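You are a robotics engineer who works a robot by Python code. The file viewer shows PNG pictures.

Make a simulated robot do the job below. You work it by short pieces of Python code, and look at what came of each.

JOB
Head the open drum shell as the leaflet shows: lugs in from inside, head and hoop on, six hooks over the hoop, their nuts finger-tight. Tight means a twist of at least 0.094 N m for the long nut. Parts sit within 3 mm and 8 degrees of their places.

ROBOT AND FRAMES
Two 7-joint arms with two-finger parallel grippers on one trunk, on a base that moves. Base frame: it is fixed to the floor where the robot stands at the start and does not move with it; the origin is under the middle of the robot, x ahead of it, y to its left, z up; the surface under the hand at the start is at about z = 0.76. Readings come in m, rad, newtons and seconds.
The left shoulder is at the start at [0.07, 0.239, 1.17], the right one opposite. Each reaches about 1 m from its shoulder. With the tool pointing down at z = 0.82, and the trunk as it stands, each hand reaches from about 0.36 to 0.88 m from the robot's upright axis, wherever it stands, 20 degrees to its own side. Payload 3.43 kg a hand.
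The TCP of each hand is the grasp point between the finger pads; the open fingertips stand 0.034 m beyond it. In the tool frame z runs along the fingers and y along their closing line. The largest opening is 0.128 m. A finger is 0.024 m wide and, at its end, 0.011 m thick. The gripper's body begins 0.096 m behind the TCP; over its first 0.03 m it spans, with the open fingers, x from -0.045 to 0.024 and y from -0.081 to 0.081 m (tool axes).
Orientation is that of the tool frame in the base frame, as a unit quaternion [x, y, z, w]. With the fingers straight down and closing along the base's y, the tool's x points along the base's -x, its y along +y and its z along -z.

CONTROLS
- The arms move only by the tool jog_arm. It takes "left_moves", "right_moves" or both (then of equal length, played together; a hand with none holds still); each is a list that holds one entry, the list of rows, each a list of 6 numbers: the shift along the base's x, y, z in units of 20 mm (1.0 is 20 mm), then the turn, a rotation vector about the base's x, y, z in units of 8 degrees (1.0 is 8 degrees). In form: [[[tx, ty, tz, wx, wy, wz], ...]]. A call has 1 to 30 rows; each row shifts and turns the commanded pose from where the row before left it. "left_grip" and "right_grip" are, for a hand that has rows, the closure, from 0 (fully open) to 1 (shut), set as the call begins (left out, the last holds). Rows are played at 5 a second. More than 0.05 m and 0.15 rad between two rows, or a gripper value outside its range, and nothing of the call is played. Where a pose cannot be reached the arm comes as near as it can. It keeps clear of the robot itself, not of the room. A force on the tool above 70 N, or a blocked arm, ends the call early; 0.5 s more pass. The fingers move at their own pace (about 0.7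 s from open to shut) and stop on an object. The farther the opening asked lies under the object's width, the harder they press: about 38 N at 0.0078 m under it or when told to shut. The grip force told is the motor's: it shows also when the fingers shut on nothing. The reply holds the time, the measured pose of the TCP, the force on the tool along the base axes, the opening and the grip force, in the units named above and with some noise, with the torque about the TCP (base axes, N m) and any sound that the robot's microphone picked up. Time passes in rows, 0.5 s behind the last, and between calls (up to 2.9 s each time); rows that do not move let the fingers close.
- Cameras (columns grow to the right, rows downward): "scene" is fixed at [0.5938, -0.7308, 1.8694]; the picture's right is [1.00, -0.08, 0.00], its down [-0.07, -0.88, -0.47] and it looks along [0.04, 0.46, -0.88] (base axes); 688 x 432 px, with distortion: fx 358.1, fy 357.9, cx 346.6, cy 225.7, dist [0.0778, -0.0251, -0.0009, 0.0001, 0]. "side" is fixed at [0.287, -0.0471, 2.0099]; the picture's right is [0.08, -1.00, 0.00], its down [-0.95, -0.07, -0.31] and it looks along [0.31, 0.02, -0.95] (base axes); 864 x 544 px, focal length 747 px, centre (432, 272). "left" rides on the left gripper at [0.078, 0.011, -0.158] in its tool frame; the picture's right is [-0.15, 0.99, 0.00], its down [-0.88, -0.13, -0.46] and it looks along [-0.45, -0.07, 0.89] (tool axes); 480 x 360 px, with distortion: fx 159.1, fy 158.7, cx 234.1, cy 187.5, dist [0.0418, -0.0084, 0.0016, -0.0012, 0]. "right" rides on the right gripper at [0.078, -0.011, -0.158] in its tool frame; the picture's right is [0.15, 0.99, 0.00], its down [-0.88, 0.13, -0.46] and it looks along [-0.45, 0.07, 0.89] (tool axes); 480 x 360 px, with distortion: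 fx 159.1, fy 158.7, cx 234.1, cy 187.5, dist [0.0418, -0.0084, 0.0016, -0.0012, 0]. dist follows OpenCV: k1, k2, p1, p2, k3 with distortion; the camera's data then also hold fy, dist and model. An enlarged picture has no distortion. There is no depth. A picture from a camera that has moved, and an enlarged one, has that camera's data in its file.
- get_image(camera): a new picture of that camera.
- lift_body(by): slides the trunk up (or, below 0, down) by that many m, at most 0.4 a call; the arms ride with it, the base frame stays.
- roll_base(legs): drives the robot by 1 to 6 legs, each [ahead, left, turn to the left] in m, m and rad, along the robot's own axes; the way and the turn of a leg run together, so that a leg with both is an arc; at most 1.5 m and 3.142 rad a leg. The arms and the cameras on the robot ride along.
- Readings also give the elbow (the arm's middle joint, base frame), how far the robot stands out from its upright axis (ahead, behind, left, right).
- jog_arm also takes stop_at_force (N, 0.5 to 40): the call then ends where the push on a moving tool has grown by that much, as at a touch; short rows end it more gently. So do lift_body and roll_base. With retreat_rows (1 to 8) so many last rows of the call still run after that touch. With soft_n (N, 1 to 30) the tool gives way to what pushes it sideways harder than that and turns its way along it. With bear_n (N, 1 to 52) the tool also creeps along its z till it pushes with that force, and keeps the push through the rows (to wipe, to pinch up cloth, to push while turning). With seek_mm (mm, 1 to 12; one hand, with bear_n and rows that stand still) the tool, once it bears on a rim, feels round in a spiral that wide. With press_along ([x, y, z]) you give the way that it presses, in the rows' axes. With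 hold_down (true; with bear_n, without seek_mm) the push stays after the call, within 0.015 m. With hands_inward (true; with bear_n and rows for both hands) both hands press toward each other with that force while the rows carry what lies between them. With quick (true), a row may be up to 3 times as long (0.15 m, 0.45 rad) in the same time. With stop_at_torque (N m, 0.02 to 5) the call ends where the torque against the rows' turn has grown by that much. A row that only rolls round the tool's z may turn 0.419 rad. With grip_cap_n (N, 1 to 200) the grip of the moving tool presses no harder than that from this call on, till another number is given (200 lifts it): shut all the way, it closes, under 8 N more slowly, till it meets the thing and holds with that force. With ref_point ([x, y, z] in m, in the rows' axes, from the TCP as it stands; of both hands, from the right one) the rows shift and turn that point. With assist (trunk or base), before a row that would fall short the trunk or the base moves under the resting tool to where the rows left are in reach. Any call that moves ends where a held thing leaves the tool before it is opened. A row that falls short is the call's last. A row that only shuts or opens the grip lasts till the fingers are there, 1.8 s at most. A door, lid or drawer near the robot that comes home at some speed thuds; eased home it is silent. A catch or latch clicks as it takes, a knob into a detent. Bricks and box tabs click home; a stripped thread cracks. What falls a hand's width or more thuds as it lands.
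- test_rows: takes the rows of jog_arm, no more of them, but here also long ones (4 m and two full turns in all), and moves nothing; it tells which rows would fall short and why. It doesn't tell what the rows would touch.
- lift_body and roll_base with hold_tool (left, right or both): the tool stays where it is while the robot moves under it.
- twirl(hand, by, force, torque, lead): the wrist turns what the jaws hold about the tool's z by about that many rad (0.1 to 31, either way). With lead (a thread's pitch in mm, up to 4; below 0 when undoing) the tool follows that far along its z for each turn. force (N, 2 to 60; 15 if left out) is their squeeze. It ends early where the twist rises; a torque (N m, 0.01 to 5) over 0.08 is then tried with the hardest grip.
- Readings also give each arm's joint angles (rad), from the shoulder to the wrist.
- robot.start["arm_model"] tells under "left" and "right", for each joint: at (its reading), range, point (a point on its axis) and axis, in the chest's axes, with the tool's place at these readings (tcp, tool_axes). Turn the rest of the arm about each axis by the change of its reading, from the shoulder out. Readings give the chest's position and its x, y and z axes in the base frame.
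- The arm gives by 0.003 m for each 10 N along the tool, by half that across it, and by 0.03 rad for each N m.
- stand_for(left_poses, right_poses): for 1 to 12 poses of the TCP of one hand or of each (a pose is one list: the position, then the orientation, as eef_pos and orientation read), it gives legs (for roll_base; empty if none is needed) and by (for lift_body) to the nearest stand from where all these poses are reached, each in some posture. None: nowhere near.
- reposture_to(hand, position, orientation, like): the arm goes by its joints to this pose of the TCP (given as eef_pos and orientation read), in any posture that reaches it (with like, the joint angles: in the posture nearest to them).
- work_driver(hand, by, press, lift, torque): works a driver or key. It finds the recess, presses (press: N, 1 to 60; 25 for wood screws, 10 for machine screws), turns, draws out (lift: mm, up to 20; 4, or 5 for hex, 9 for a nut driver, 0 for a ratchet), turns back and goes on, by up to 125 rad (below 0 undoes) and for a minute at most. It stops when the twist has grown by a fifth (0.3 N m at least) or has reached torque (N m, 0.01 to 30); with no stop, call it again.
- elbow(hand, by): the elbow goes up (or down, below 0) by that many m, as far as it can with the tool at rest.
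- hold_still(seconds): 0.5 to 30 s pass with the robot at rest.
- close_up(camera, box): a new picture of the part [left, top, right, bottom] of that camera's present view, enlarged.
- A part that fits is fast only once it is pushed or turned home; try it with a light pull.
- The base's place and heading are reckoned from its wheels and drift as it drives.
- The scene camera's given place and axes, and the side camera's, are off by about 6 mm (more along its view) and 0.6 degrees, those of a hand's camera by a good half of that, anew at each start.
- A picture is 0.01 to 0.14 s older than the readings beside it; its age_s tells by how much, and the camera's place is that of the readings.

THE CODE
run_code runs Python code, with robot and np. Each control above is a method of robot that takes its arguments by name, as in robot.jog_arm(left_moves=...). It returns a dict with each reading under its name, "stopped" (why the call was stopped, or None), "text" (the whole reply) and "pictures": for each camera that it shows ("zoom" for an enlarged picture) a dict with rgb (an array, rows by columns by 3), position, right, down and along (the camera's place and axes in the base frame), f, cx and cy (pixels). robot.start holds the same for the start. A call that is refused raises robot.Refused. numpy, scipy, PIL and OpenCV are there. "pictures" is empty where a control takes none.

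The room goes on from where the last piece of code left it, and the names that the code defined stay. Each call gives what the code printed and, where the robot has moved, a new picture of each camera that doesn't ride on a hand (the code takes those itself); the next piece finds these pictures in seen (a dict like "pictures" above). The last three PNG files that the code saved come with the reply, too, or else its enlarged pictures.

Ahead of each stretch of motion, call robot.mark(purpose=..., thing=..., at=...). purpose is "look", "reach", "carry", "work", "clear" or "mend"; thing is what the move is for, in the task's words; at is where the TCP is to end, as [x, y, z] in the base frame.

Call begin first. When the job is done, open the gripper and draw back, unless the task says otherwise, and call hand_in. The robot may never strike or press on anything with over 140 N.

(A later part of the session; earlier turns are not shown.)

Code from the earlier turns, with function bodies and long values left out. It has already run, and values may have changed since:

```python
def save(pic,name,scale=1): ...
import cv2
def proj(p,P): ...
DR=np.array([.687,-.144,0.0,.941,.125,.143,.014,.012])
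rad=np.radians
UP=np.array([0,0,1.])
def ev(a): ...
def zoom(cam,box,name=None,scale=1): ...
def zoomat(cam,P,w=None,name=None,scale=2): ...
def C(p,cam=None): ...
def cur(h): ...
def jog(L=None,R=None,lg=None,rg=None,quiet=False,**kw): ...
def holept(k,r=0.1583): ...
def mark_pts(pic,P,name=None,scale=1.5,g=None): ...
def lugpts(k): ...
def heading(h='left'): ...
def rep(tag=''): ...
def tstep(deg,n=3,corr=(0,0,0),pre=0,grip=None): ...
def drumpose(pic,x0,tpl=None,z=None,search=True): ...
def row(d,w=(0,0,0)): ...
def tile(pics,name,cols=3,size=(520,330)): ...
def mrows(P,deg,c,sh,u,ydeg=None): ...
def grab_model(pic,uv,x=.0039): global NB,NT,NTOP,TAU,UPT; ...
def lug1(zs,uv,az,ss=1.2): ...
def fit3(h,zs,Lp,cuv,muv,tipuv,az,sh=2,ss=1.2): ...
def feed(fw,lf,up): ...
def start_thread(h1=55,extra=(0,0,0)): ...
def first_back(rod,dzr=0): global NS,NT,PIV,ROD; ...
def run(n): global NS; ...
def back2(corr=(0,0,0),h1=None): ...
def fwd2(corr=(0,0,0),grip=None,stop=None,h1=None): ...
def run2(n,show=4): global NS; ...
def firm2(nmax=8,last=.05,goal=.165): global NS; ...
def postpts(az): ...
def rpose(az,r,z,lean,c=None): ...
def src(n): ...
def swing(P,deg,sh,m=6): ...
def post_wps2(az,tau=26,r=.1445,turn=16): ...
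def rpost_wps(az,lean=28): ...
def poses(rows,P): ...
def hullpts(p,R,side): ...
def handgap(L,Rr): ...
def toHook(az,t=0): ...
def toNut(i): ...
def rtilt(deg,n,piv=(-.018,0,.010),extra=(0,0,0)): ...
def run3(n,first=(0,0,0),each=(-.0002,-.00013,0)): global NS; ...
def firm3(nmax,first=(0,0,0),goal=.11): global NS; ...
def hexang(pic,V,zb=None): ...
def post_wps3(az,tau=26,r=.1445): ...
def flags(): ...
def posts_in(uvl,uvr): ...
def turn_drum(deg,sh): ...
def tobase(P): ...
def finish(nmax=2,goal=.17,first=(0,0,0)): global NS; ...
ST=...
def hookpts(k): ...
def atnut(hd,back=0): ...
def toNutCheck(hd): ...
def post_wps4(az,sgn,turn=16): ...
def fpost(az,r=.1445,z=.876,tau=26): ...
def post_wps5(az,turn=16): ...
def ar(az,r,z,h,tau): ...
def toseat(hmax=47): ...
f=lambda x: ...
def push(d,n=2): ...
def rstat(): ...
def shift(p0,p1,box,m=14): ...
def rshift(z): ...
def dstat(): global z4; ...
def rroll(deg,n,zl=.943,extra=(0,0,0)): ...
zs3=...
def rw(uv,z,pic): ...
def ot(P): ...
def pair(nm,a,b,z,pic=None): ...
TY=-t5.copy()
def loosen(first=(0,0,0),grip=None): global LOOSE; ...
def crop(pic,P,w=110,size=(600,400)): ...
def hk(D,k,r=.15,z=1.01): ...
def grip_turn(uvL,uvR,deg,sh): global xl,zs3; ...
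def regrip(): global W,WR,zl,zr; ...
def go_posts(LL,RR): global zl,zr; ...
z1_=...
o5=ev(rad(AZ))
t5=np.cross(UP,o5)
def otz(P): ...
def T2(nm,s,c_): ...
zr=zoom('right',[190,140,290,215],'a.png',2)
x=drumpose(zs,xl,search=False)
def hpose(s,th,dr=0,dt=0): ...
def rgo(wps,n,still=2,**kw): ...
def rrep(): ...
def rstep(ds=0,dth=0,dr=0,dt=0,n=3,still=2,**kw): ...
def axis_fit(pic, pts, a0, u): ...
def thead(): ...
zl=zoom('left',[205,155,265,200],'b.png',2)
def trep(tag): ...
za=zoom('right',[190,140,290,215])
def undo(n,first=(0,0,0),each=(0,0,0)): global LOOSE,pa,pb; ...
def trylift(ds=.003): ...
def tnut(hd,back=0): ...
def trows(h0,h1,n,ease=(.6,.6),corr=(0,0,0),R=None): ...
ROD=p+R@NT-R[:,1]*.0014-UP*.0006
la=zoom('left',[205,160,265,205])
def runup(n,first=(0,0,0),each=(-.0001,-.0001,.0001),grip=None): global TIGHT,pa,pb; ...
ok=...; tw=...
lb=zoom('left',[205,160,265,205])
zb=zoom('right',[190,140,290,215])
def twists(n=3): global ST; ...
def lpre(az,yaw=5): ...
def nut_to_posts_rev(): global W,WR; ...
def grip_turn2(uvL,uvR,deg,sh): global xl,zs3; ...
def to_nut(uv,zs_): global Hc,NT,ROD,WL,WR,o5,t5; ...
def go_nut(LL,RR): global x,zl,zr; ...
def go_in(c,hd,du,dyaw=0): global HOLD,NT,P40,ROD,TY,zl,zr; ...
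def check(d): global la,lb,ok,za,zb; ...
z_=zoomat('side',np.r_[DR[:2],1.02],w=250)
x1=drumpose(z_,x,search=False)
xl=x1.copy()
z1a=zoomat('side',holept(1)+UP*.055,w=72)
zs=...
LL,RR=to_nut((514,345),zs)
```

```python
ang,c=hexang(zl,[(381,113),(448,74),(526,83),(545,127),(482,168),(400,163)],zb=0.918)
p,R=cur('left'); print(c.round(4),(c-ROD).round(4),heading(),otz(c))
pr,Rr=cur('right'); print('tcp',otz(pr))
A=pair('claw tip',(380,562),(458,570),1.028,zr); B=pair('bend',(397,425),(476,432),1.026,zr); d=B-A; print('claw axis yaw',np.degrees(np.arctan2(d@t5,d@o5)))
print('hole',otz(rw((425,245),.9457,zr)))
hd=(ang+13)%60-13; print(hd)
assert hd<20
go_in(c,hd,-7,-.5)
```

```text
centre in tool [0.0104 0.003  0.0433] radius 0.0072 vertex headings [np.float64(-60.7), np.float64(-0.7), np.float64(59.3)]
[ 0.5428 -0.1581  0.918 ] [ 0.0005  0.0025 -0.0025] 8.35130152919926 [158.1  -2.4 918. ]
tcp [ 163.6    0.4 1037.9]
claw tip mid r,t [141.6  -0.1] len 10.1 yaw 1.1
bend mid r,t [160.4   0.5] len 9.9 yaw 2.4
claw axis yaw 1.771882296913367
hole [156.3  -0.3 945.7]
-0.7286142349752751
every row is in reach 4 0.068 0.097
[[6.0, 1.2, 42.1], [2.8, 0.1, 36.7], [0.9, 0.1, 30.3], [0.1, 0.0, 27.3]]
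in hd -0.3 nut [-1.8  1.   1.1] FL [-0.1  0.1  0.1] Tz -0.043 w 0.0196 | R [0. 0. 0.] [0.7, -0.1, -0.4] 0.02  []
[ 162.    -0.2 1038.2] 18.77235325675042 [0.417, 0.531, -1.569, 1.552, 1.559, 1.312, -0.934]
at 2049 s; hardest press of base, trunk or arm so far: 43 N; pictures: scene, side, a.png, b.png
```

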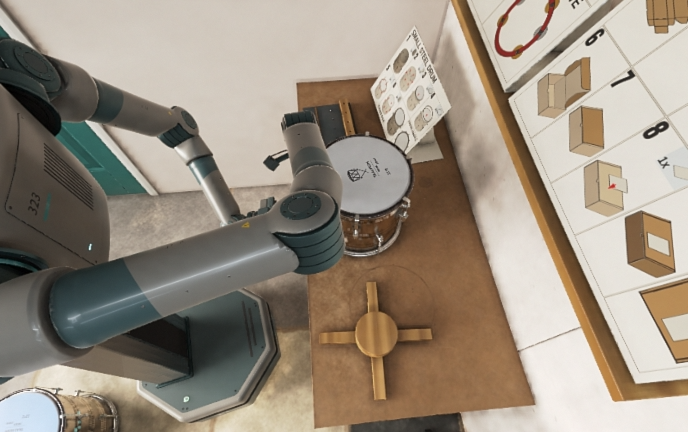

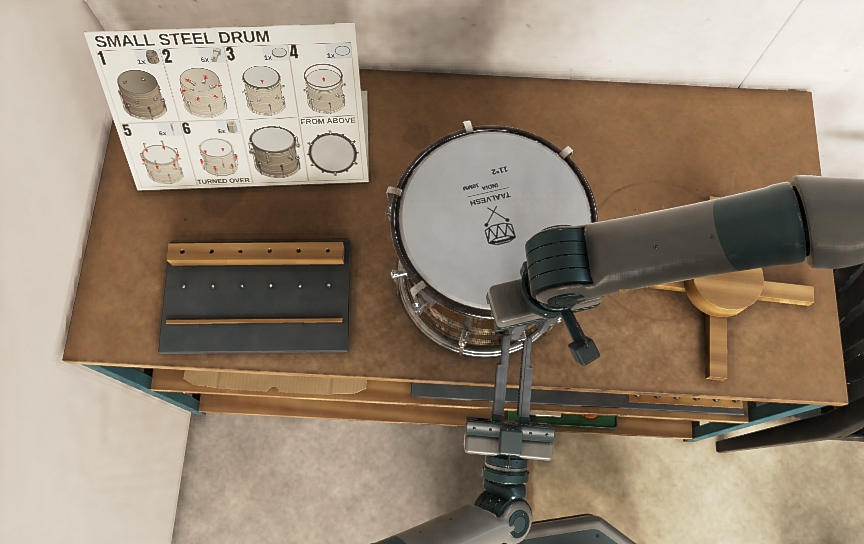

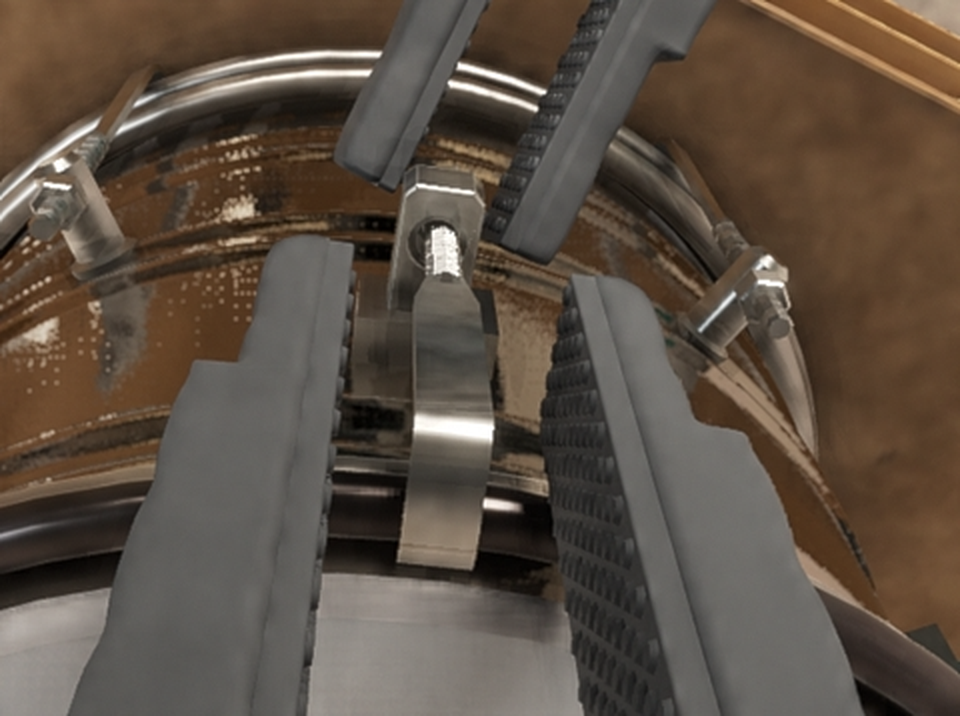

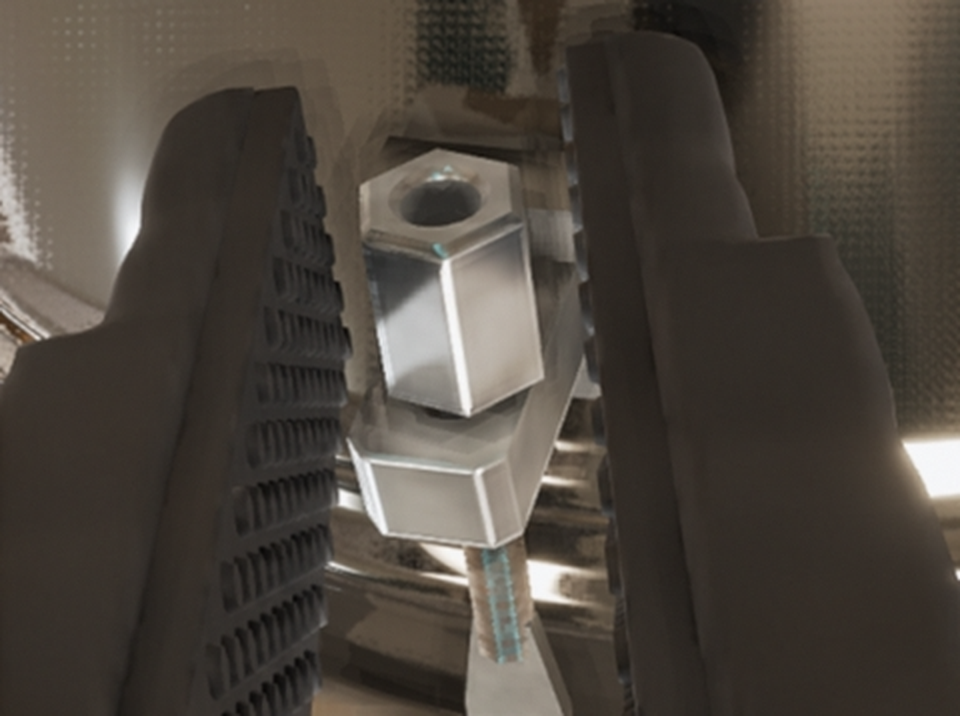

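```python
def check(d,dr=(0,0,0)):
    global za,la,zb,lb,ok,tw
    robot.mark(purpose='work',thing='long nut',at=atnut(heading()+12)[0].tolist())
    jog([row(d),np.zeros(6),np.zeros(6),np.zeros(6)],[row(dr),np.zeros(6),np.zeros(6),np.zeros(6)],lg=1,rg=1,quiet=True); rep('grip'); rstat()
    za=zoom('right',[190,140,290,215]); la=zoom('left',[205,160,265,205])
    if ST['left_gripper_width']<.0126 and np.linalg.norm(ST['left_mean force'])<6:
        tw=tstep(11,n=3,grip=1); rstat()
    zb=zoom('right',[190,140,290,215]); lb=zoom('left',[205,160,265,205])
    tile([za,zb,la,lb],'a.png',2,(800,600))
p,R=cur('left'); check(ev(rad(heading()))*.0005-R[:,1]*.0005-UP*.0003,TY*.0007)
```

```text
grip hd -0.7 nut [-1.6  0.2  0.5] FL [-1.17 -0.36  0.13] Tz 0.020 w 0.012 | R [ 1.  -0.2  0.3] [0.31, 1.25, 0.17] 0.01  []
   R along -0.51 [ 1.  -0.2  0.3] Fy 1.1 [0.31 1.25 0.17] [0.0, -0.04, 0.01] w 0.0091
hd 9.4 twist L 0.112 R 0.070 F [ 0.  -0.7  1.2] None w 0.0124 37.9 stopped in row 4 (left hand): the torque grew by the amount asked; the commanded pose is now the measured one []
   R along -0.80 [ 1.  -0.5  0.3] Fy -0.6 [-0.4 -0.8  1.5] [0.06, -0.01, 0.07] w 0.0091
at 2051 s; hardest press of base, trunk or arm so far: 43 N; pictures: scene, side, a.png
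```

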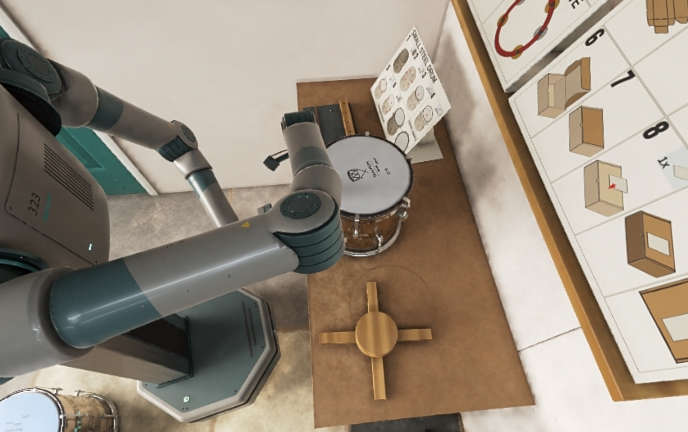

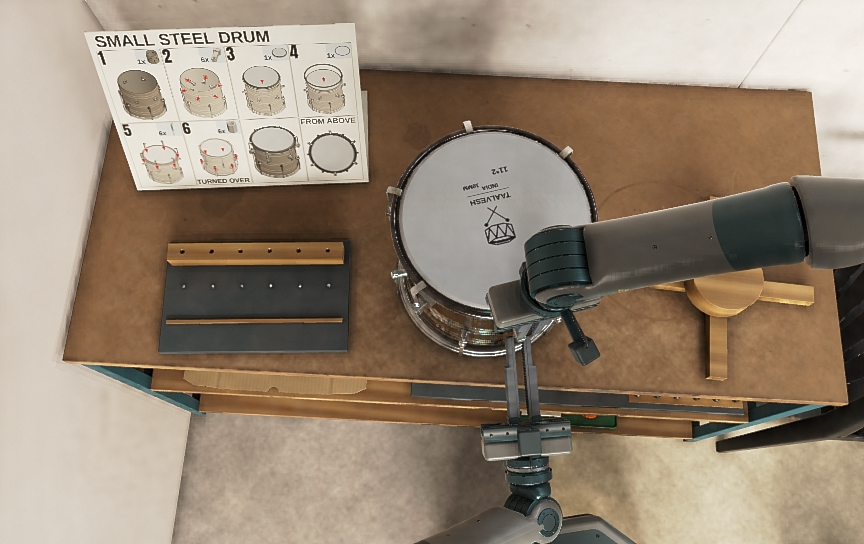

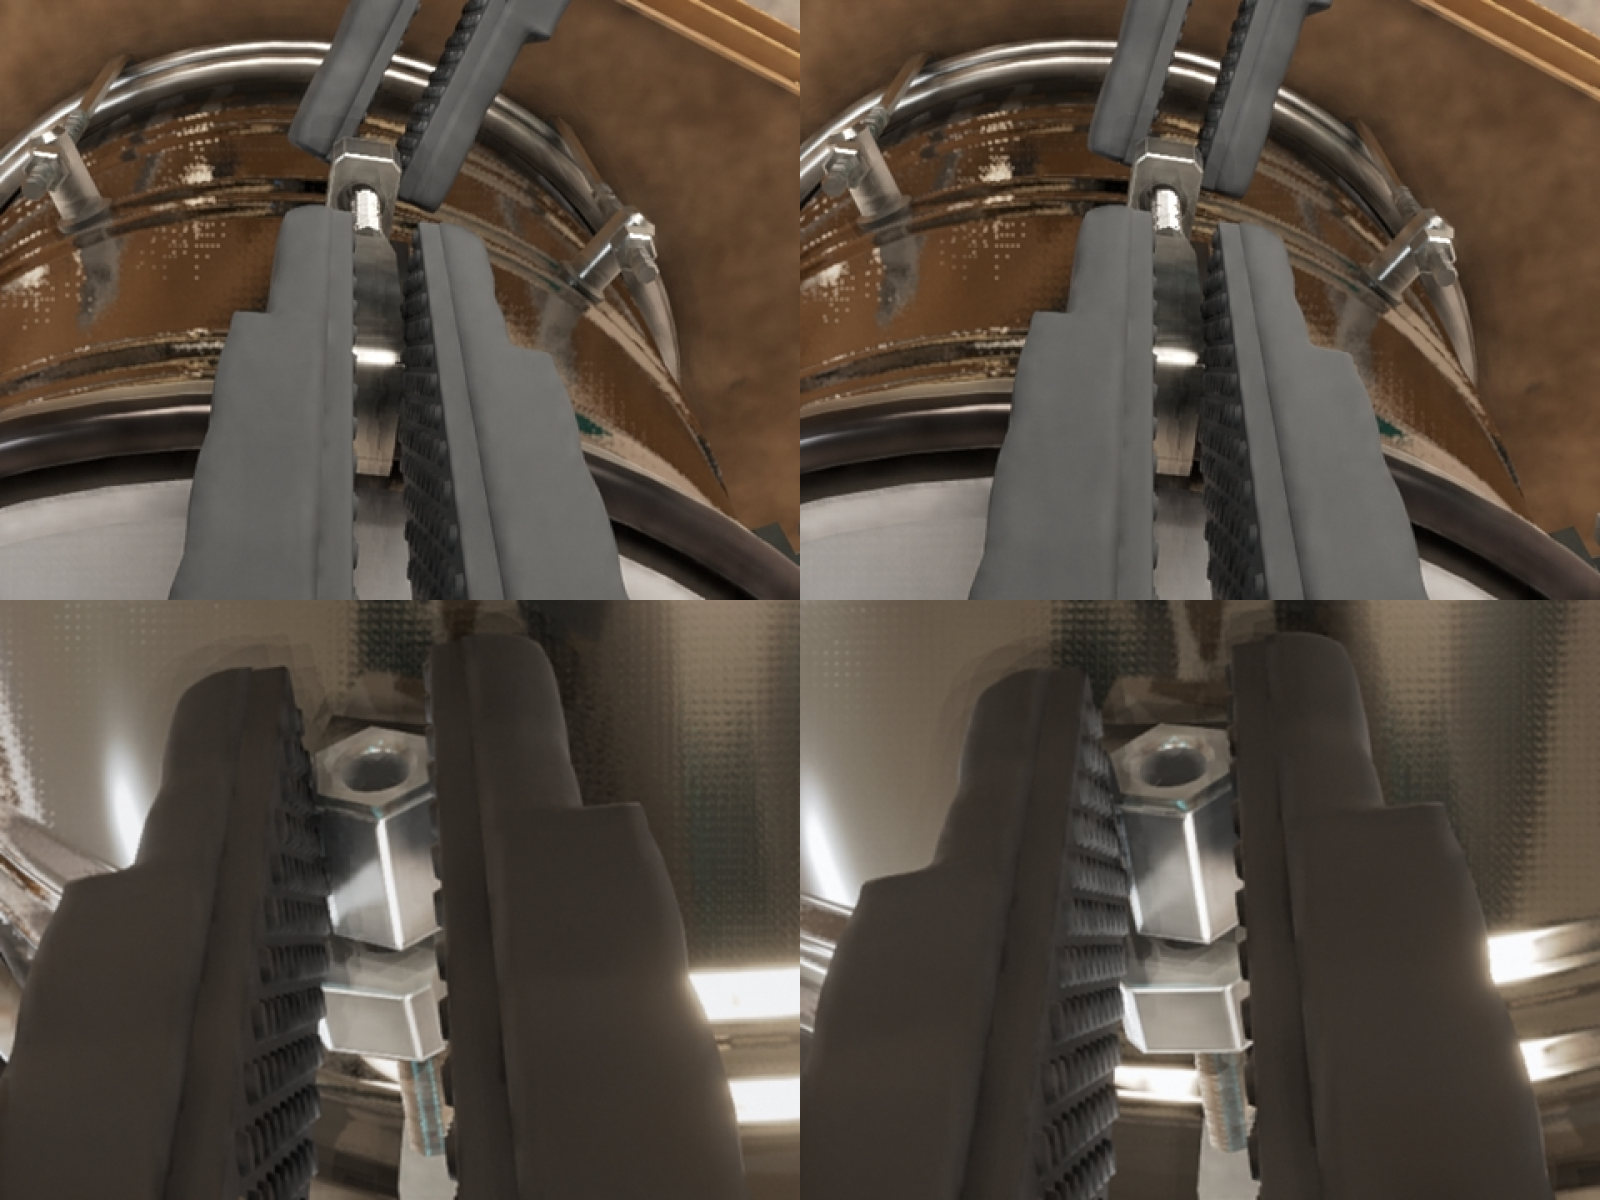

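```python
tw=tstep(5,n=2,grip=1); rstat()
lb2=zoom('left',[205,160,265,205]); tile([la,lb2],'a.png',2,(800,600))
```

```text
hd 13.5 twist L 0.339 R 0.280 F [ 0.38 -1.14  0.71] [0.79, -0.55, 0.09] w 0.0125 37.7  []
   R along -0.93 [ 1.1 -0.6  0.3] Fy -0.8 [ 0.79 -0.55  0.09] [0.01, -0.03, 0.28] w 0.0091
at 2053 s; hardest press of base, trunk or arm so far: 43 N; pictures: scene, side, a.png
```

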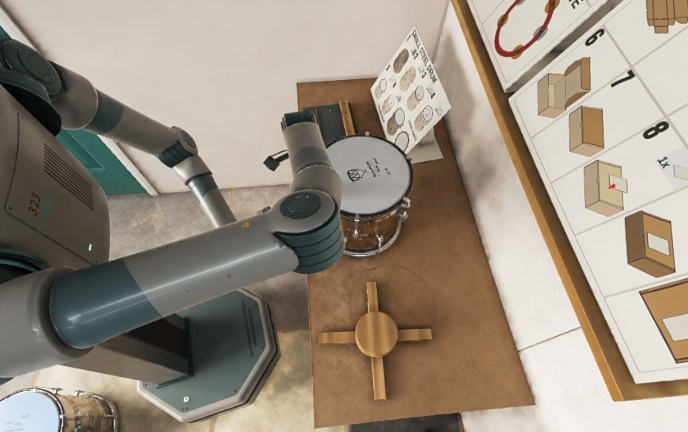

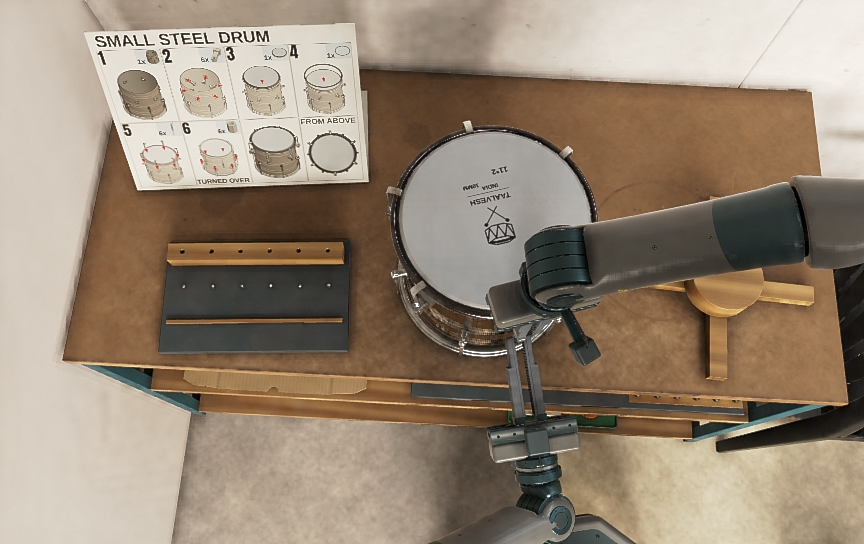

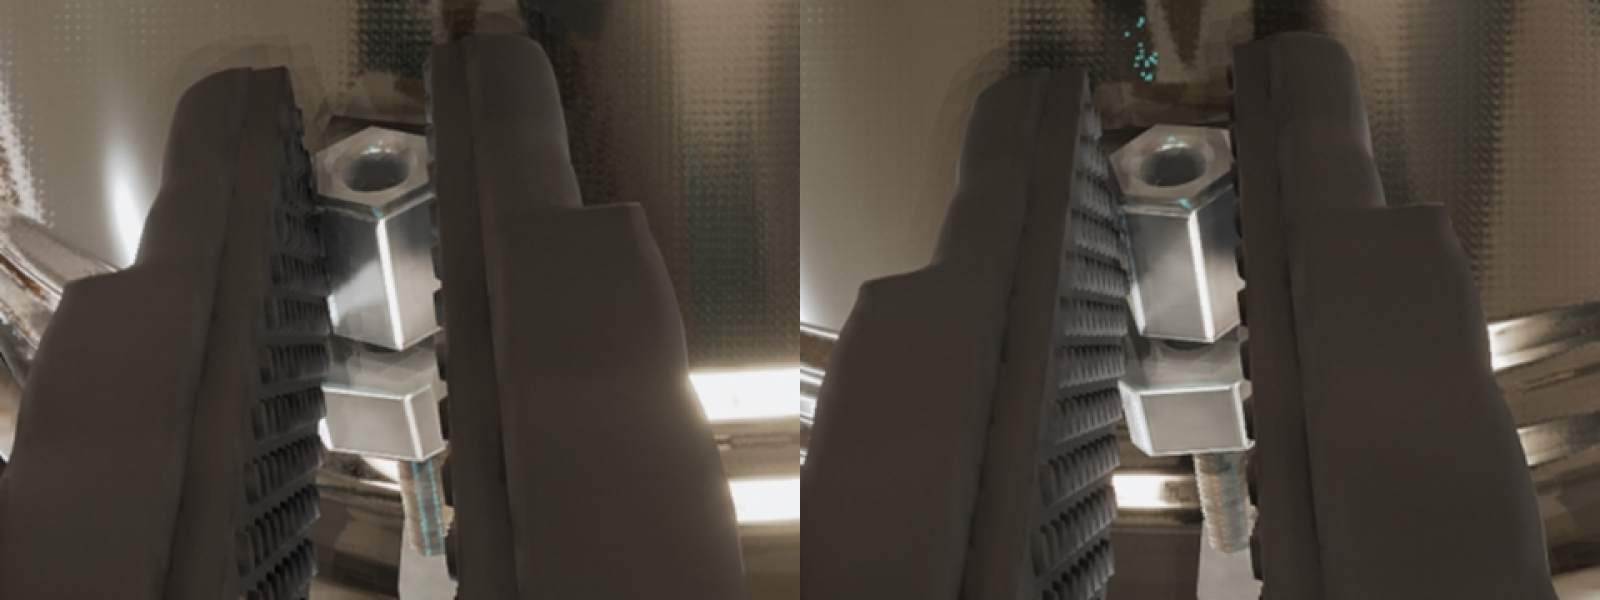

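```python
z_=zoomat('side',np.r_[DR[:2],1.02],w=250); x1=drumpose(z_,x,search=False); DR[:3]+=x1-xl; xl=x1.copy(); print(DR[:2],np.degrees(DR[2])%360)
LL,RR=nut_to_posts_rev()
go_posts(LL,RR)
z0a=zoomat('side',holept(0)+UP*.055,w=72); mark_pts(z0a,np.r_[lugpts(0),hookpts(0)],'c.png',1.2); print(ST['clock'])
```

```text
drum [ 0.703  -0.1089] deg -522.39 corr 0.99
[ 0.693  -0.1088] 199.11470864563478
108.61470864563478 168.61470864563478
every row is in reach 20 11 0.072 0.099
[0.161, 0.18, 0.191, 0.191, 0.191, 0.19, 0.189, 0.189, 0.188, 0.186, 0.186, 0.186, 0.185, 0.185, 0.18, 0.175, 0.174, 0.174]
[0.124, 0.142, 0.159, 0.172, 0.185, 0.197, 0.194, 0.187, 0.18, 0.176, 0.174]
   [ 0.32  0.48 -1.51  1.57  1.57  1.42 -1.06] 0.0002 [0.119 0.059 1.013]
   [ 0.31  0.49 -1.52  1.6   1.56  1.43 -1.08] 0.0 [0.113 0.063 1.014]
   [ 0.49  0.88 -1.51  2.1   2.45  1.   -1.49] 0.0 [0.103 0.2   1.126]
   [ 0.58  1.09 -1.41  1.86  2.23  0.21 -1.25] 0.0001 [0.079 0.25  1.2  ]
   [ 0.37  0.9  -0.74  1.4   2.18 -0.7  -1.51] 0.0 [0.086 0.207 1.131]
   [ 0.82  0.58 -0.81  0.55  2.16 -1.39 -1.9 ] 0.0002 [0.265 0.141 1.151]
   [ 0.96  0.39 -0.86  0.13  2.12 -1.54 -2.12] 0.0028 [0.326 0.09  1.165]
   [ 0.84  0.39 -0.61  0.11  2.1  -1.45 -2.1 ] 0.0849 [0.312 0.079 1.139]
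   [ 0.69  0.32 -0.11  0.11  1.89 -1.34 -2.17] 0.1685 [0.282 0.06  1.095]
   [ 0.52  0.14  0.59  0.11  1.71 -1.2  -2.51] 0.2343 [ 0.243 -0.007  1.034]
every row is in reach every row is in reach
(None, [])
left [-0.0005  0.0004  0.0009] [ 0.4 -0.9  0.5] [0.2, -0.3, -0.8] [0.778, 0.627, -0.805, 0.679, 2.173, -1.328, -1.861]
right [-0.0003  0.0003 -0.0013] [ 0.1 -0.2 -0.3] [-0.8, -0.9, 0.0] [1.319, -0.342, -2.025, 1.309, -2.129, 1.456, -0.876]
2058.6
at 2059 s; hardest press of base, trunk or arm so far: 43 N; pictures: scene, side, a.png, b.png, c.png
```

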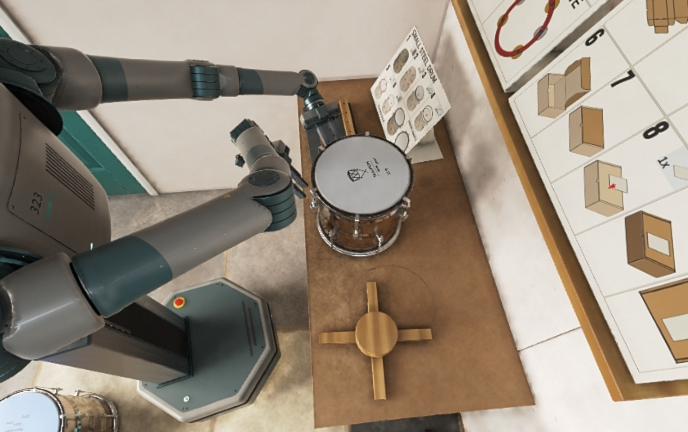

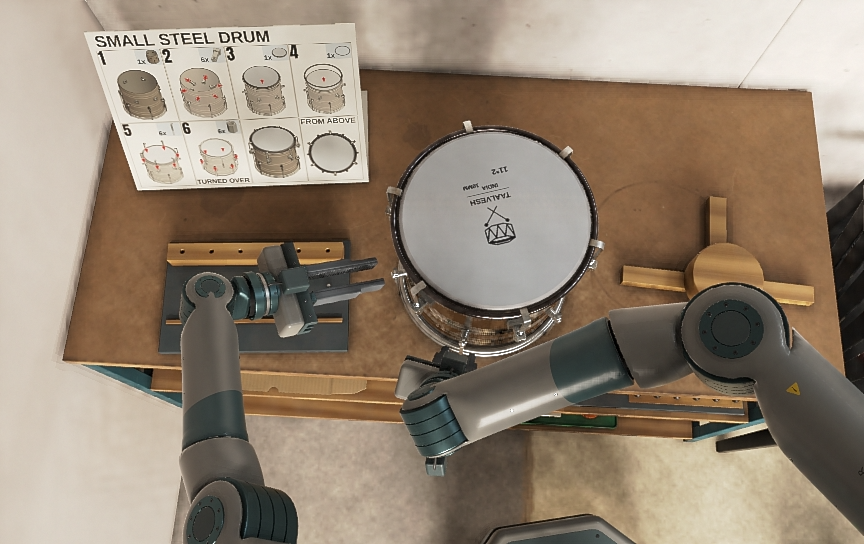

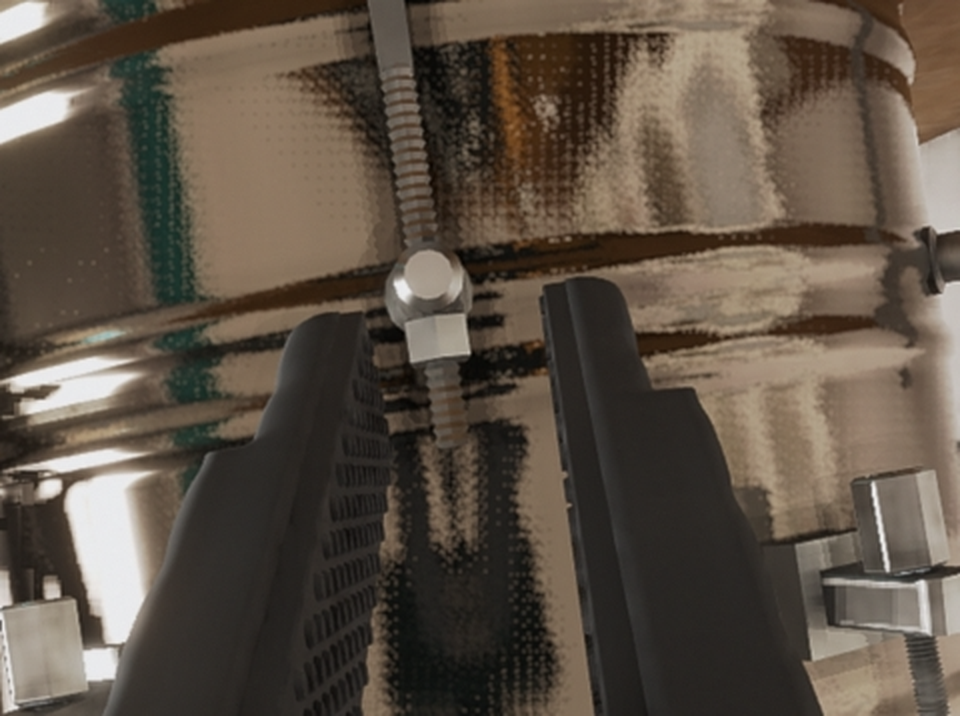

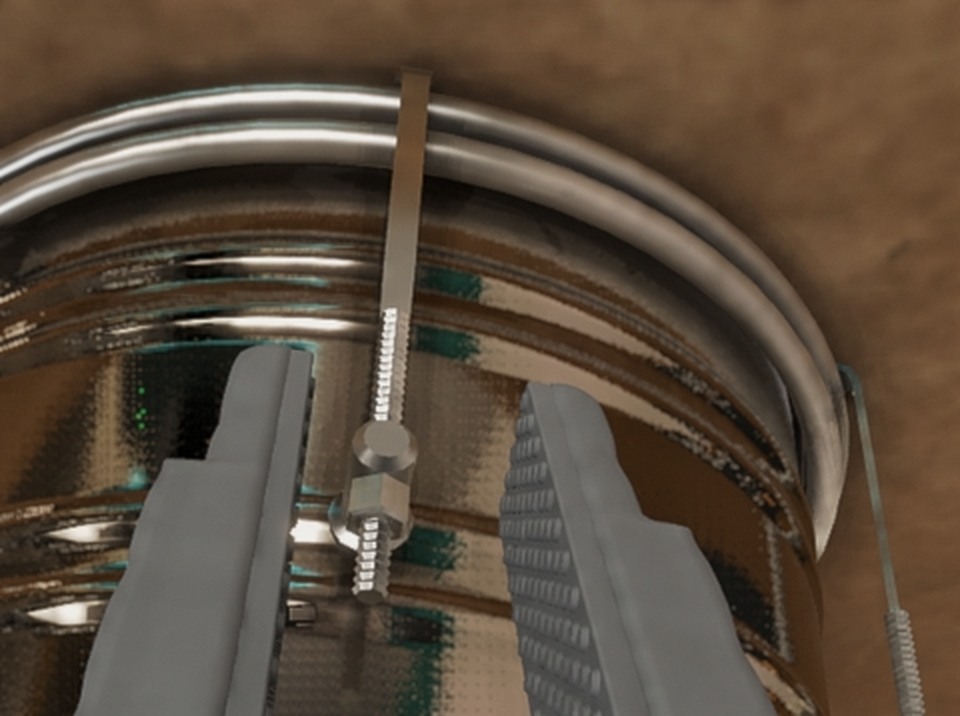

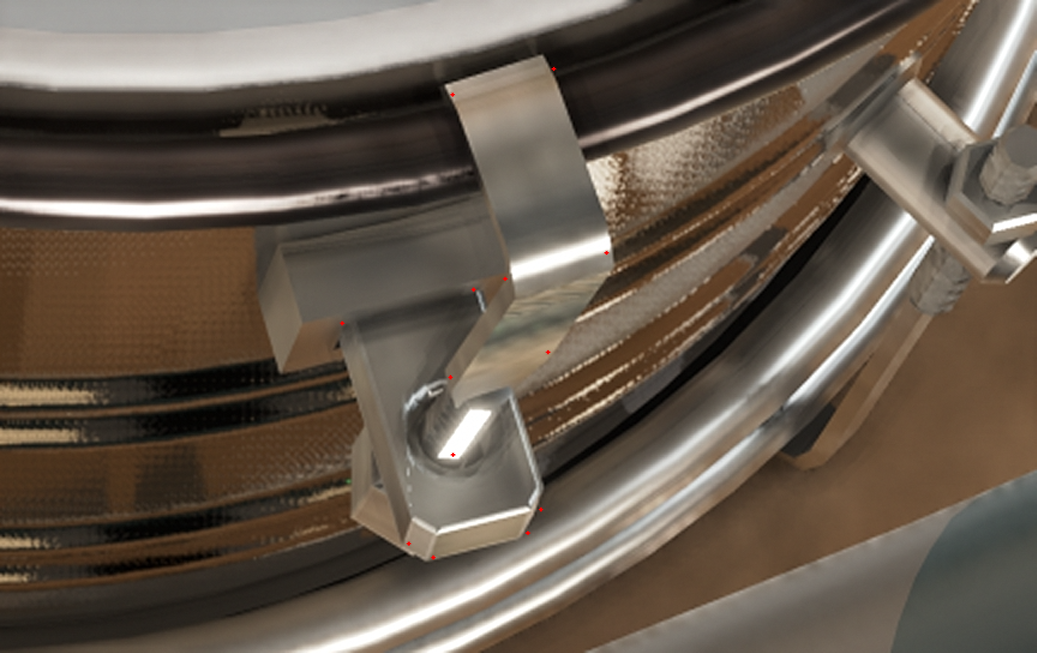

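```python
if grip_turn2((427,274),(385,443),61.5,(-.001,.002,0)):
    AZ=(np.degrees(DR[2])+300)%360; print(AZ)
    zs=zoomat('side',holept(5)+UP*.055,w=72); mark_pts(zs,np.r_[lugpts(5),hookpts(5)],'a.png',1.2); save(zs3,'b.png',1)
```

```text
left post [0.6381 0.0473 0.8763] side -1.7
[-12.   -0.4  60.5]
[0.0, -0.6, 0.2] [0.7, -0.9, -0.1] (None, []) [ 0.0035  0.0034 -0.001 ]
left [0.6385 0.0584 0.8902] [-2.21, -0.69, 0.7] [-0.01, 0.02, -0.07] 0.0108 38.0
right [ 0.5232 -0.0733  0.895 ] [0.39, 1.15, -0.16] [-0.09, 0.02, -0.02] 0.0111 38.4
every row is in reach
(None, [])
left [ 0.5185 -0.076   0.8894] [4.0, 1.2, 0.2] [-0.09, -0.29, -0.22] 0.0108 [0.745, 0.876, -1.726, 1.969, 2.501, 0.845, -1.367]
right [ 0.5785 -0.2411  0.8953] [-5.4, -2.5, 1.3] [-0.14, -0.03, -0.12] 0.0111 [1.421, 0.278, -2.192, 1.798, -2.508, 0.796, -1.73]
drum [ 0.6972 -0.1061] deg -461.77 corr 0.97
hoop [ 0.6899 -0.108   0.1478] 97 rms 0.00032
[ 0.6904 -0.109 ] [259.1, 319.1, 19.1, 79.1, 139.1, 199.1]
199.12873419280407
at 2069 s; hardest press of base, trunk or arm so far: 43 N; pictures: scene, side, c.png, a.png, b.png
```

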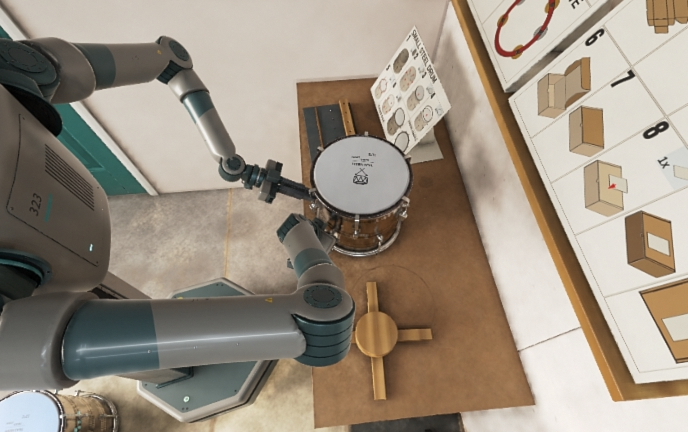

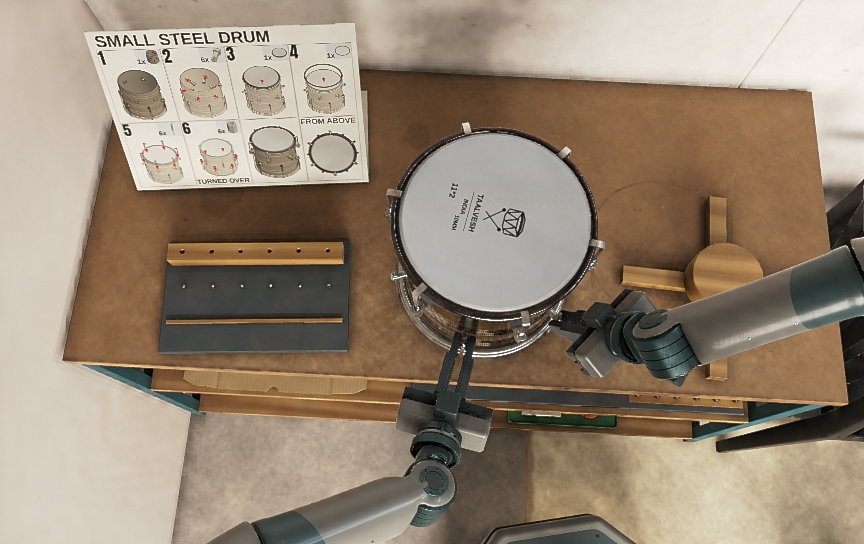

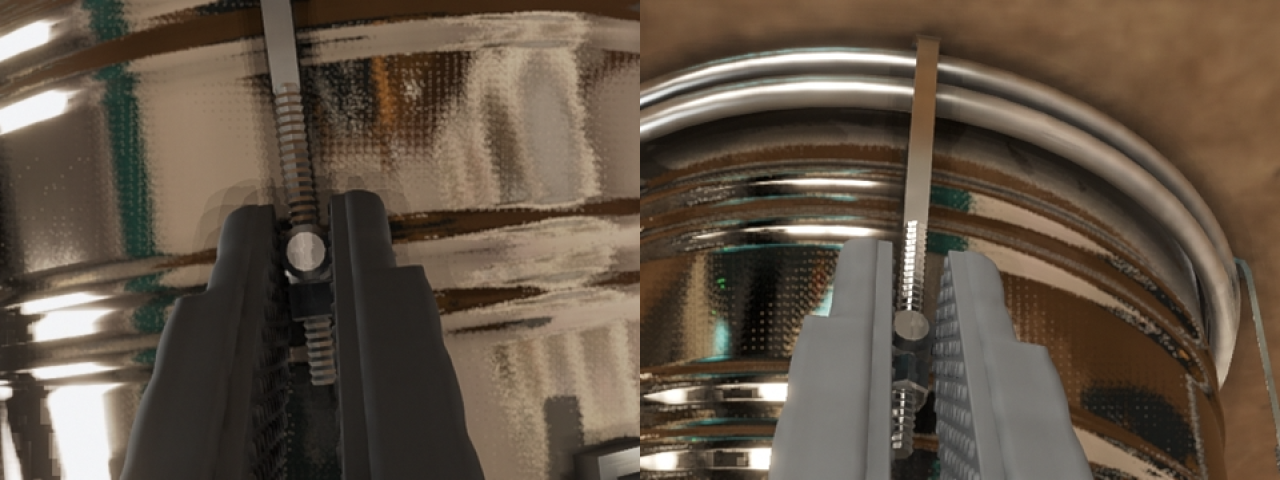

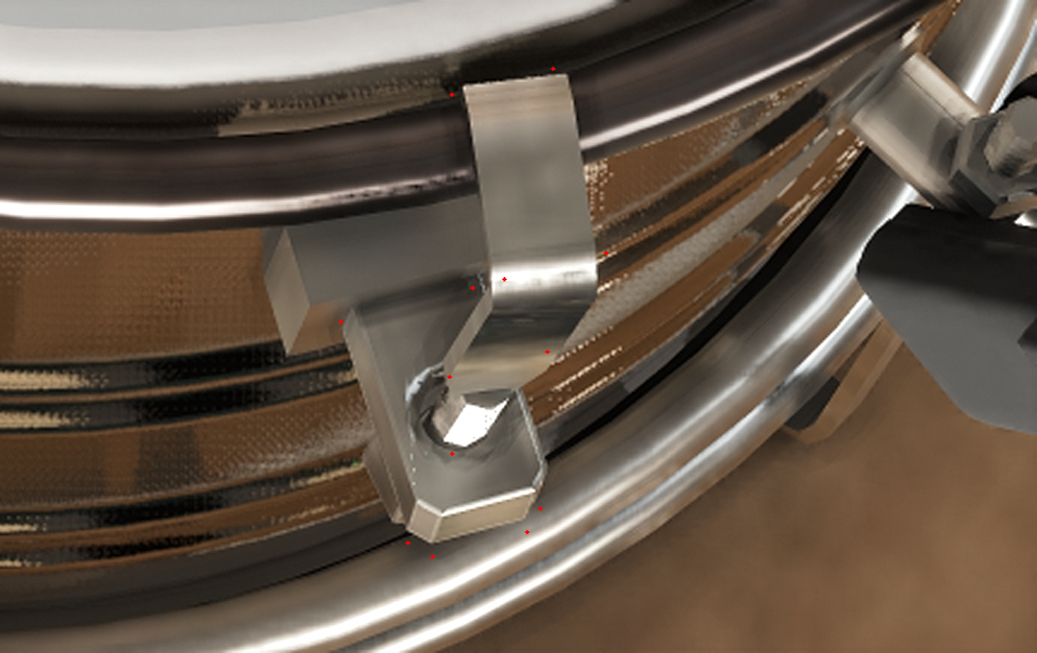

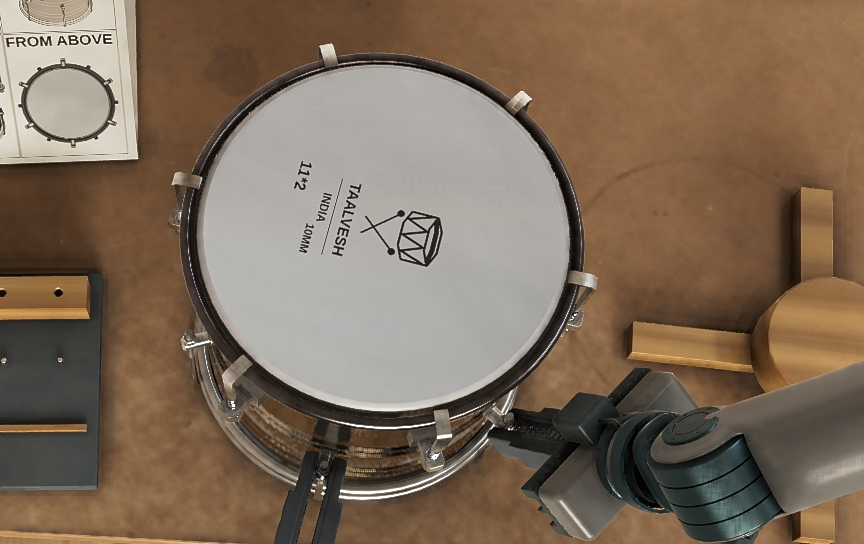

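```python
def rectk(pic,k,D=None,z=1.029,s=.00007,n=(520,560)):
    D=DR if D is None else D
    o=ev(D[2]+k*np.pi/3); t=np.cross(UP,o)
    tt,rr=np.meshgrid((np.arange(n[0])-n[0]/2)*s,.131+np.arange(n[1])*s)
    P=np.r_[D[:2],z]+rr.reshape(-1,1)*o+tt.reshape(-1,1)*t
    uv=proj(C(pic),P).reshape(n[1],n[0],2).astype(np.float32)-.5
    im=cv2.remap(np.asarray(pic['rgb']).astype(np.uint8),uv[...,0],uv[...,1],cv2.INTER_CUBIC)
    for r in(.141,.159):
        for q in(-.005,.005): cv2.circle(im,(int(n[0]/2+q/s),int((r-.131)/s)),2,(255,0,0),-1)
    cv2.putText(im,str(k),(8,28),0,1,(255,255,0),2)
    return im
def claws(name='a.png'):
    Z=[zoomat('side',hookpts(k)[:4].mean(0),w=60) for k in range(6)]
    tile([rectk(Z[k],k) for k in range(6)],name,3,(520,560)); return Z
ZK1=claws(); DK1=DR.copy(); print(ST['clock'])
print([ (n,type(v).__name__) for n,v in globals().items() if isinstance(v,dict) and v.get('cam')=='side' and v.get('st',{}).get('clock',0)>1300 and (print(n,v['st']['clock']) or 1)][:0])
```

```text
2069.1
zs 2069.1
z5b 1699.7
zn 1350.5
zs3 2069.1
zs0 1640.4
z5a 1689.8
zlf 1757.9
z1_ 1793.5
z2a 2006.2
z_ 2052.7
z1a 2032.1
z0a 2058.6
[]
at 2069 s; hardest press of base, trunk or arm so far: 43 N; pictures: a.png
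```

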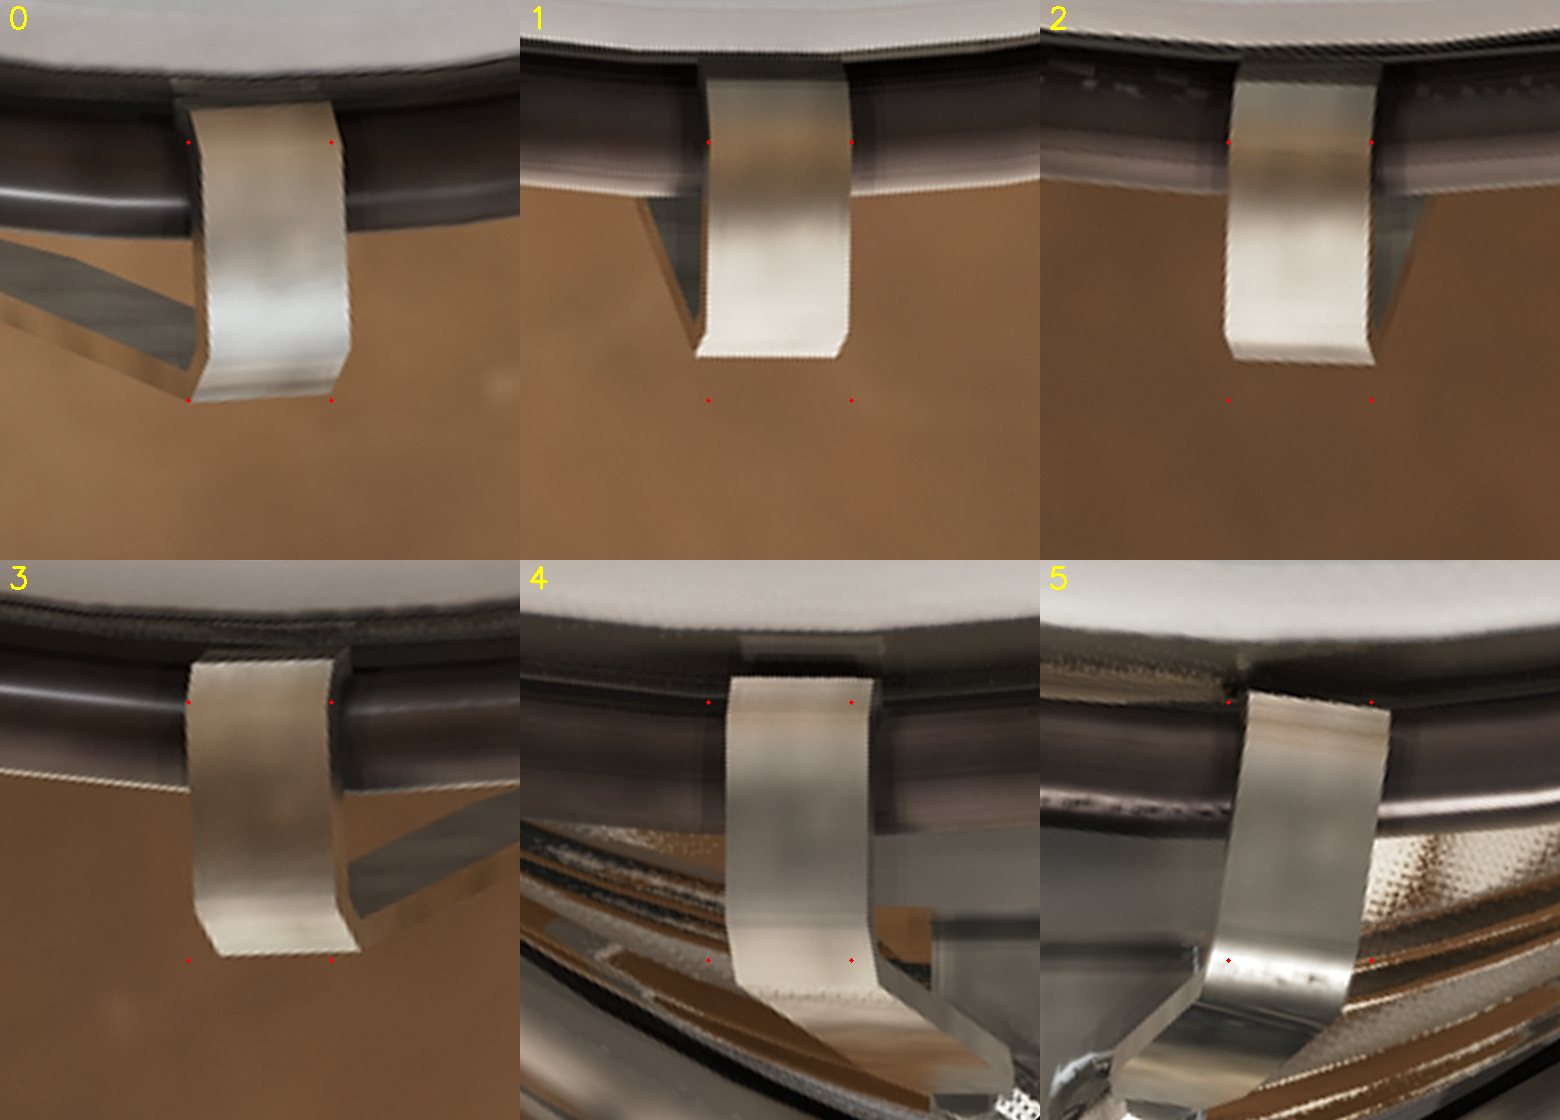

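```python
D1=DR.copy(); D1[:3]=[0.693,-0.1088,rad(199.11)]
tile([z1_,z_,rectk(z_,5,D1),rectk(zs3,5)],'a.png',2,(780,520))
```

```text
at 2069 s; hardest press of base, trunk or arm so far: 43 N; pictures: a.png
```

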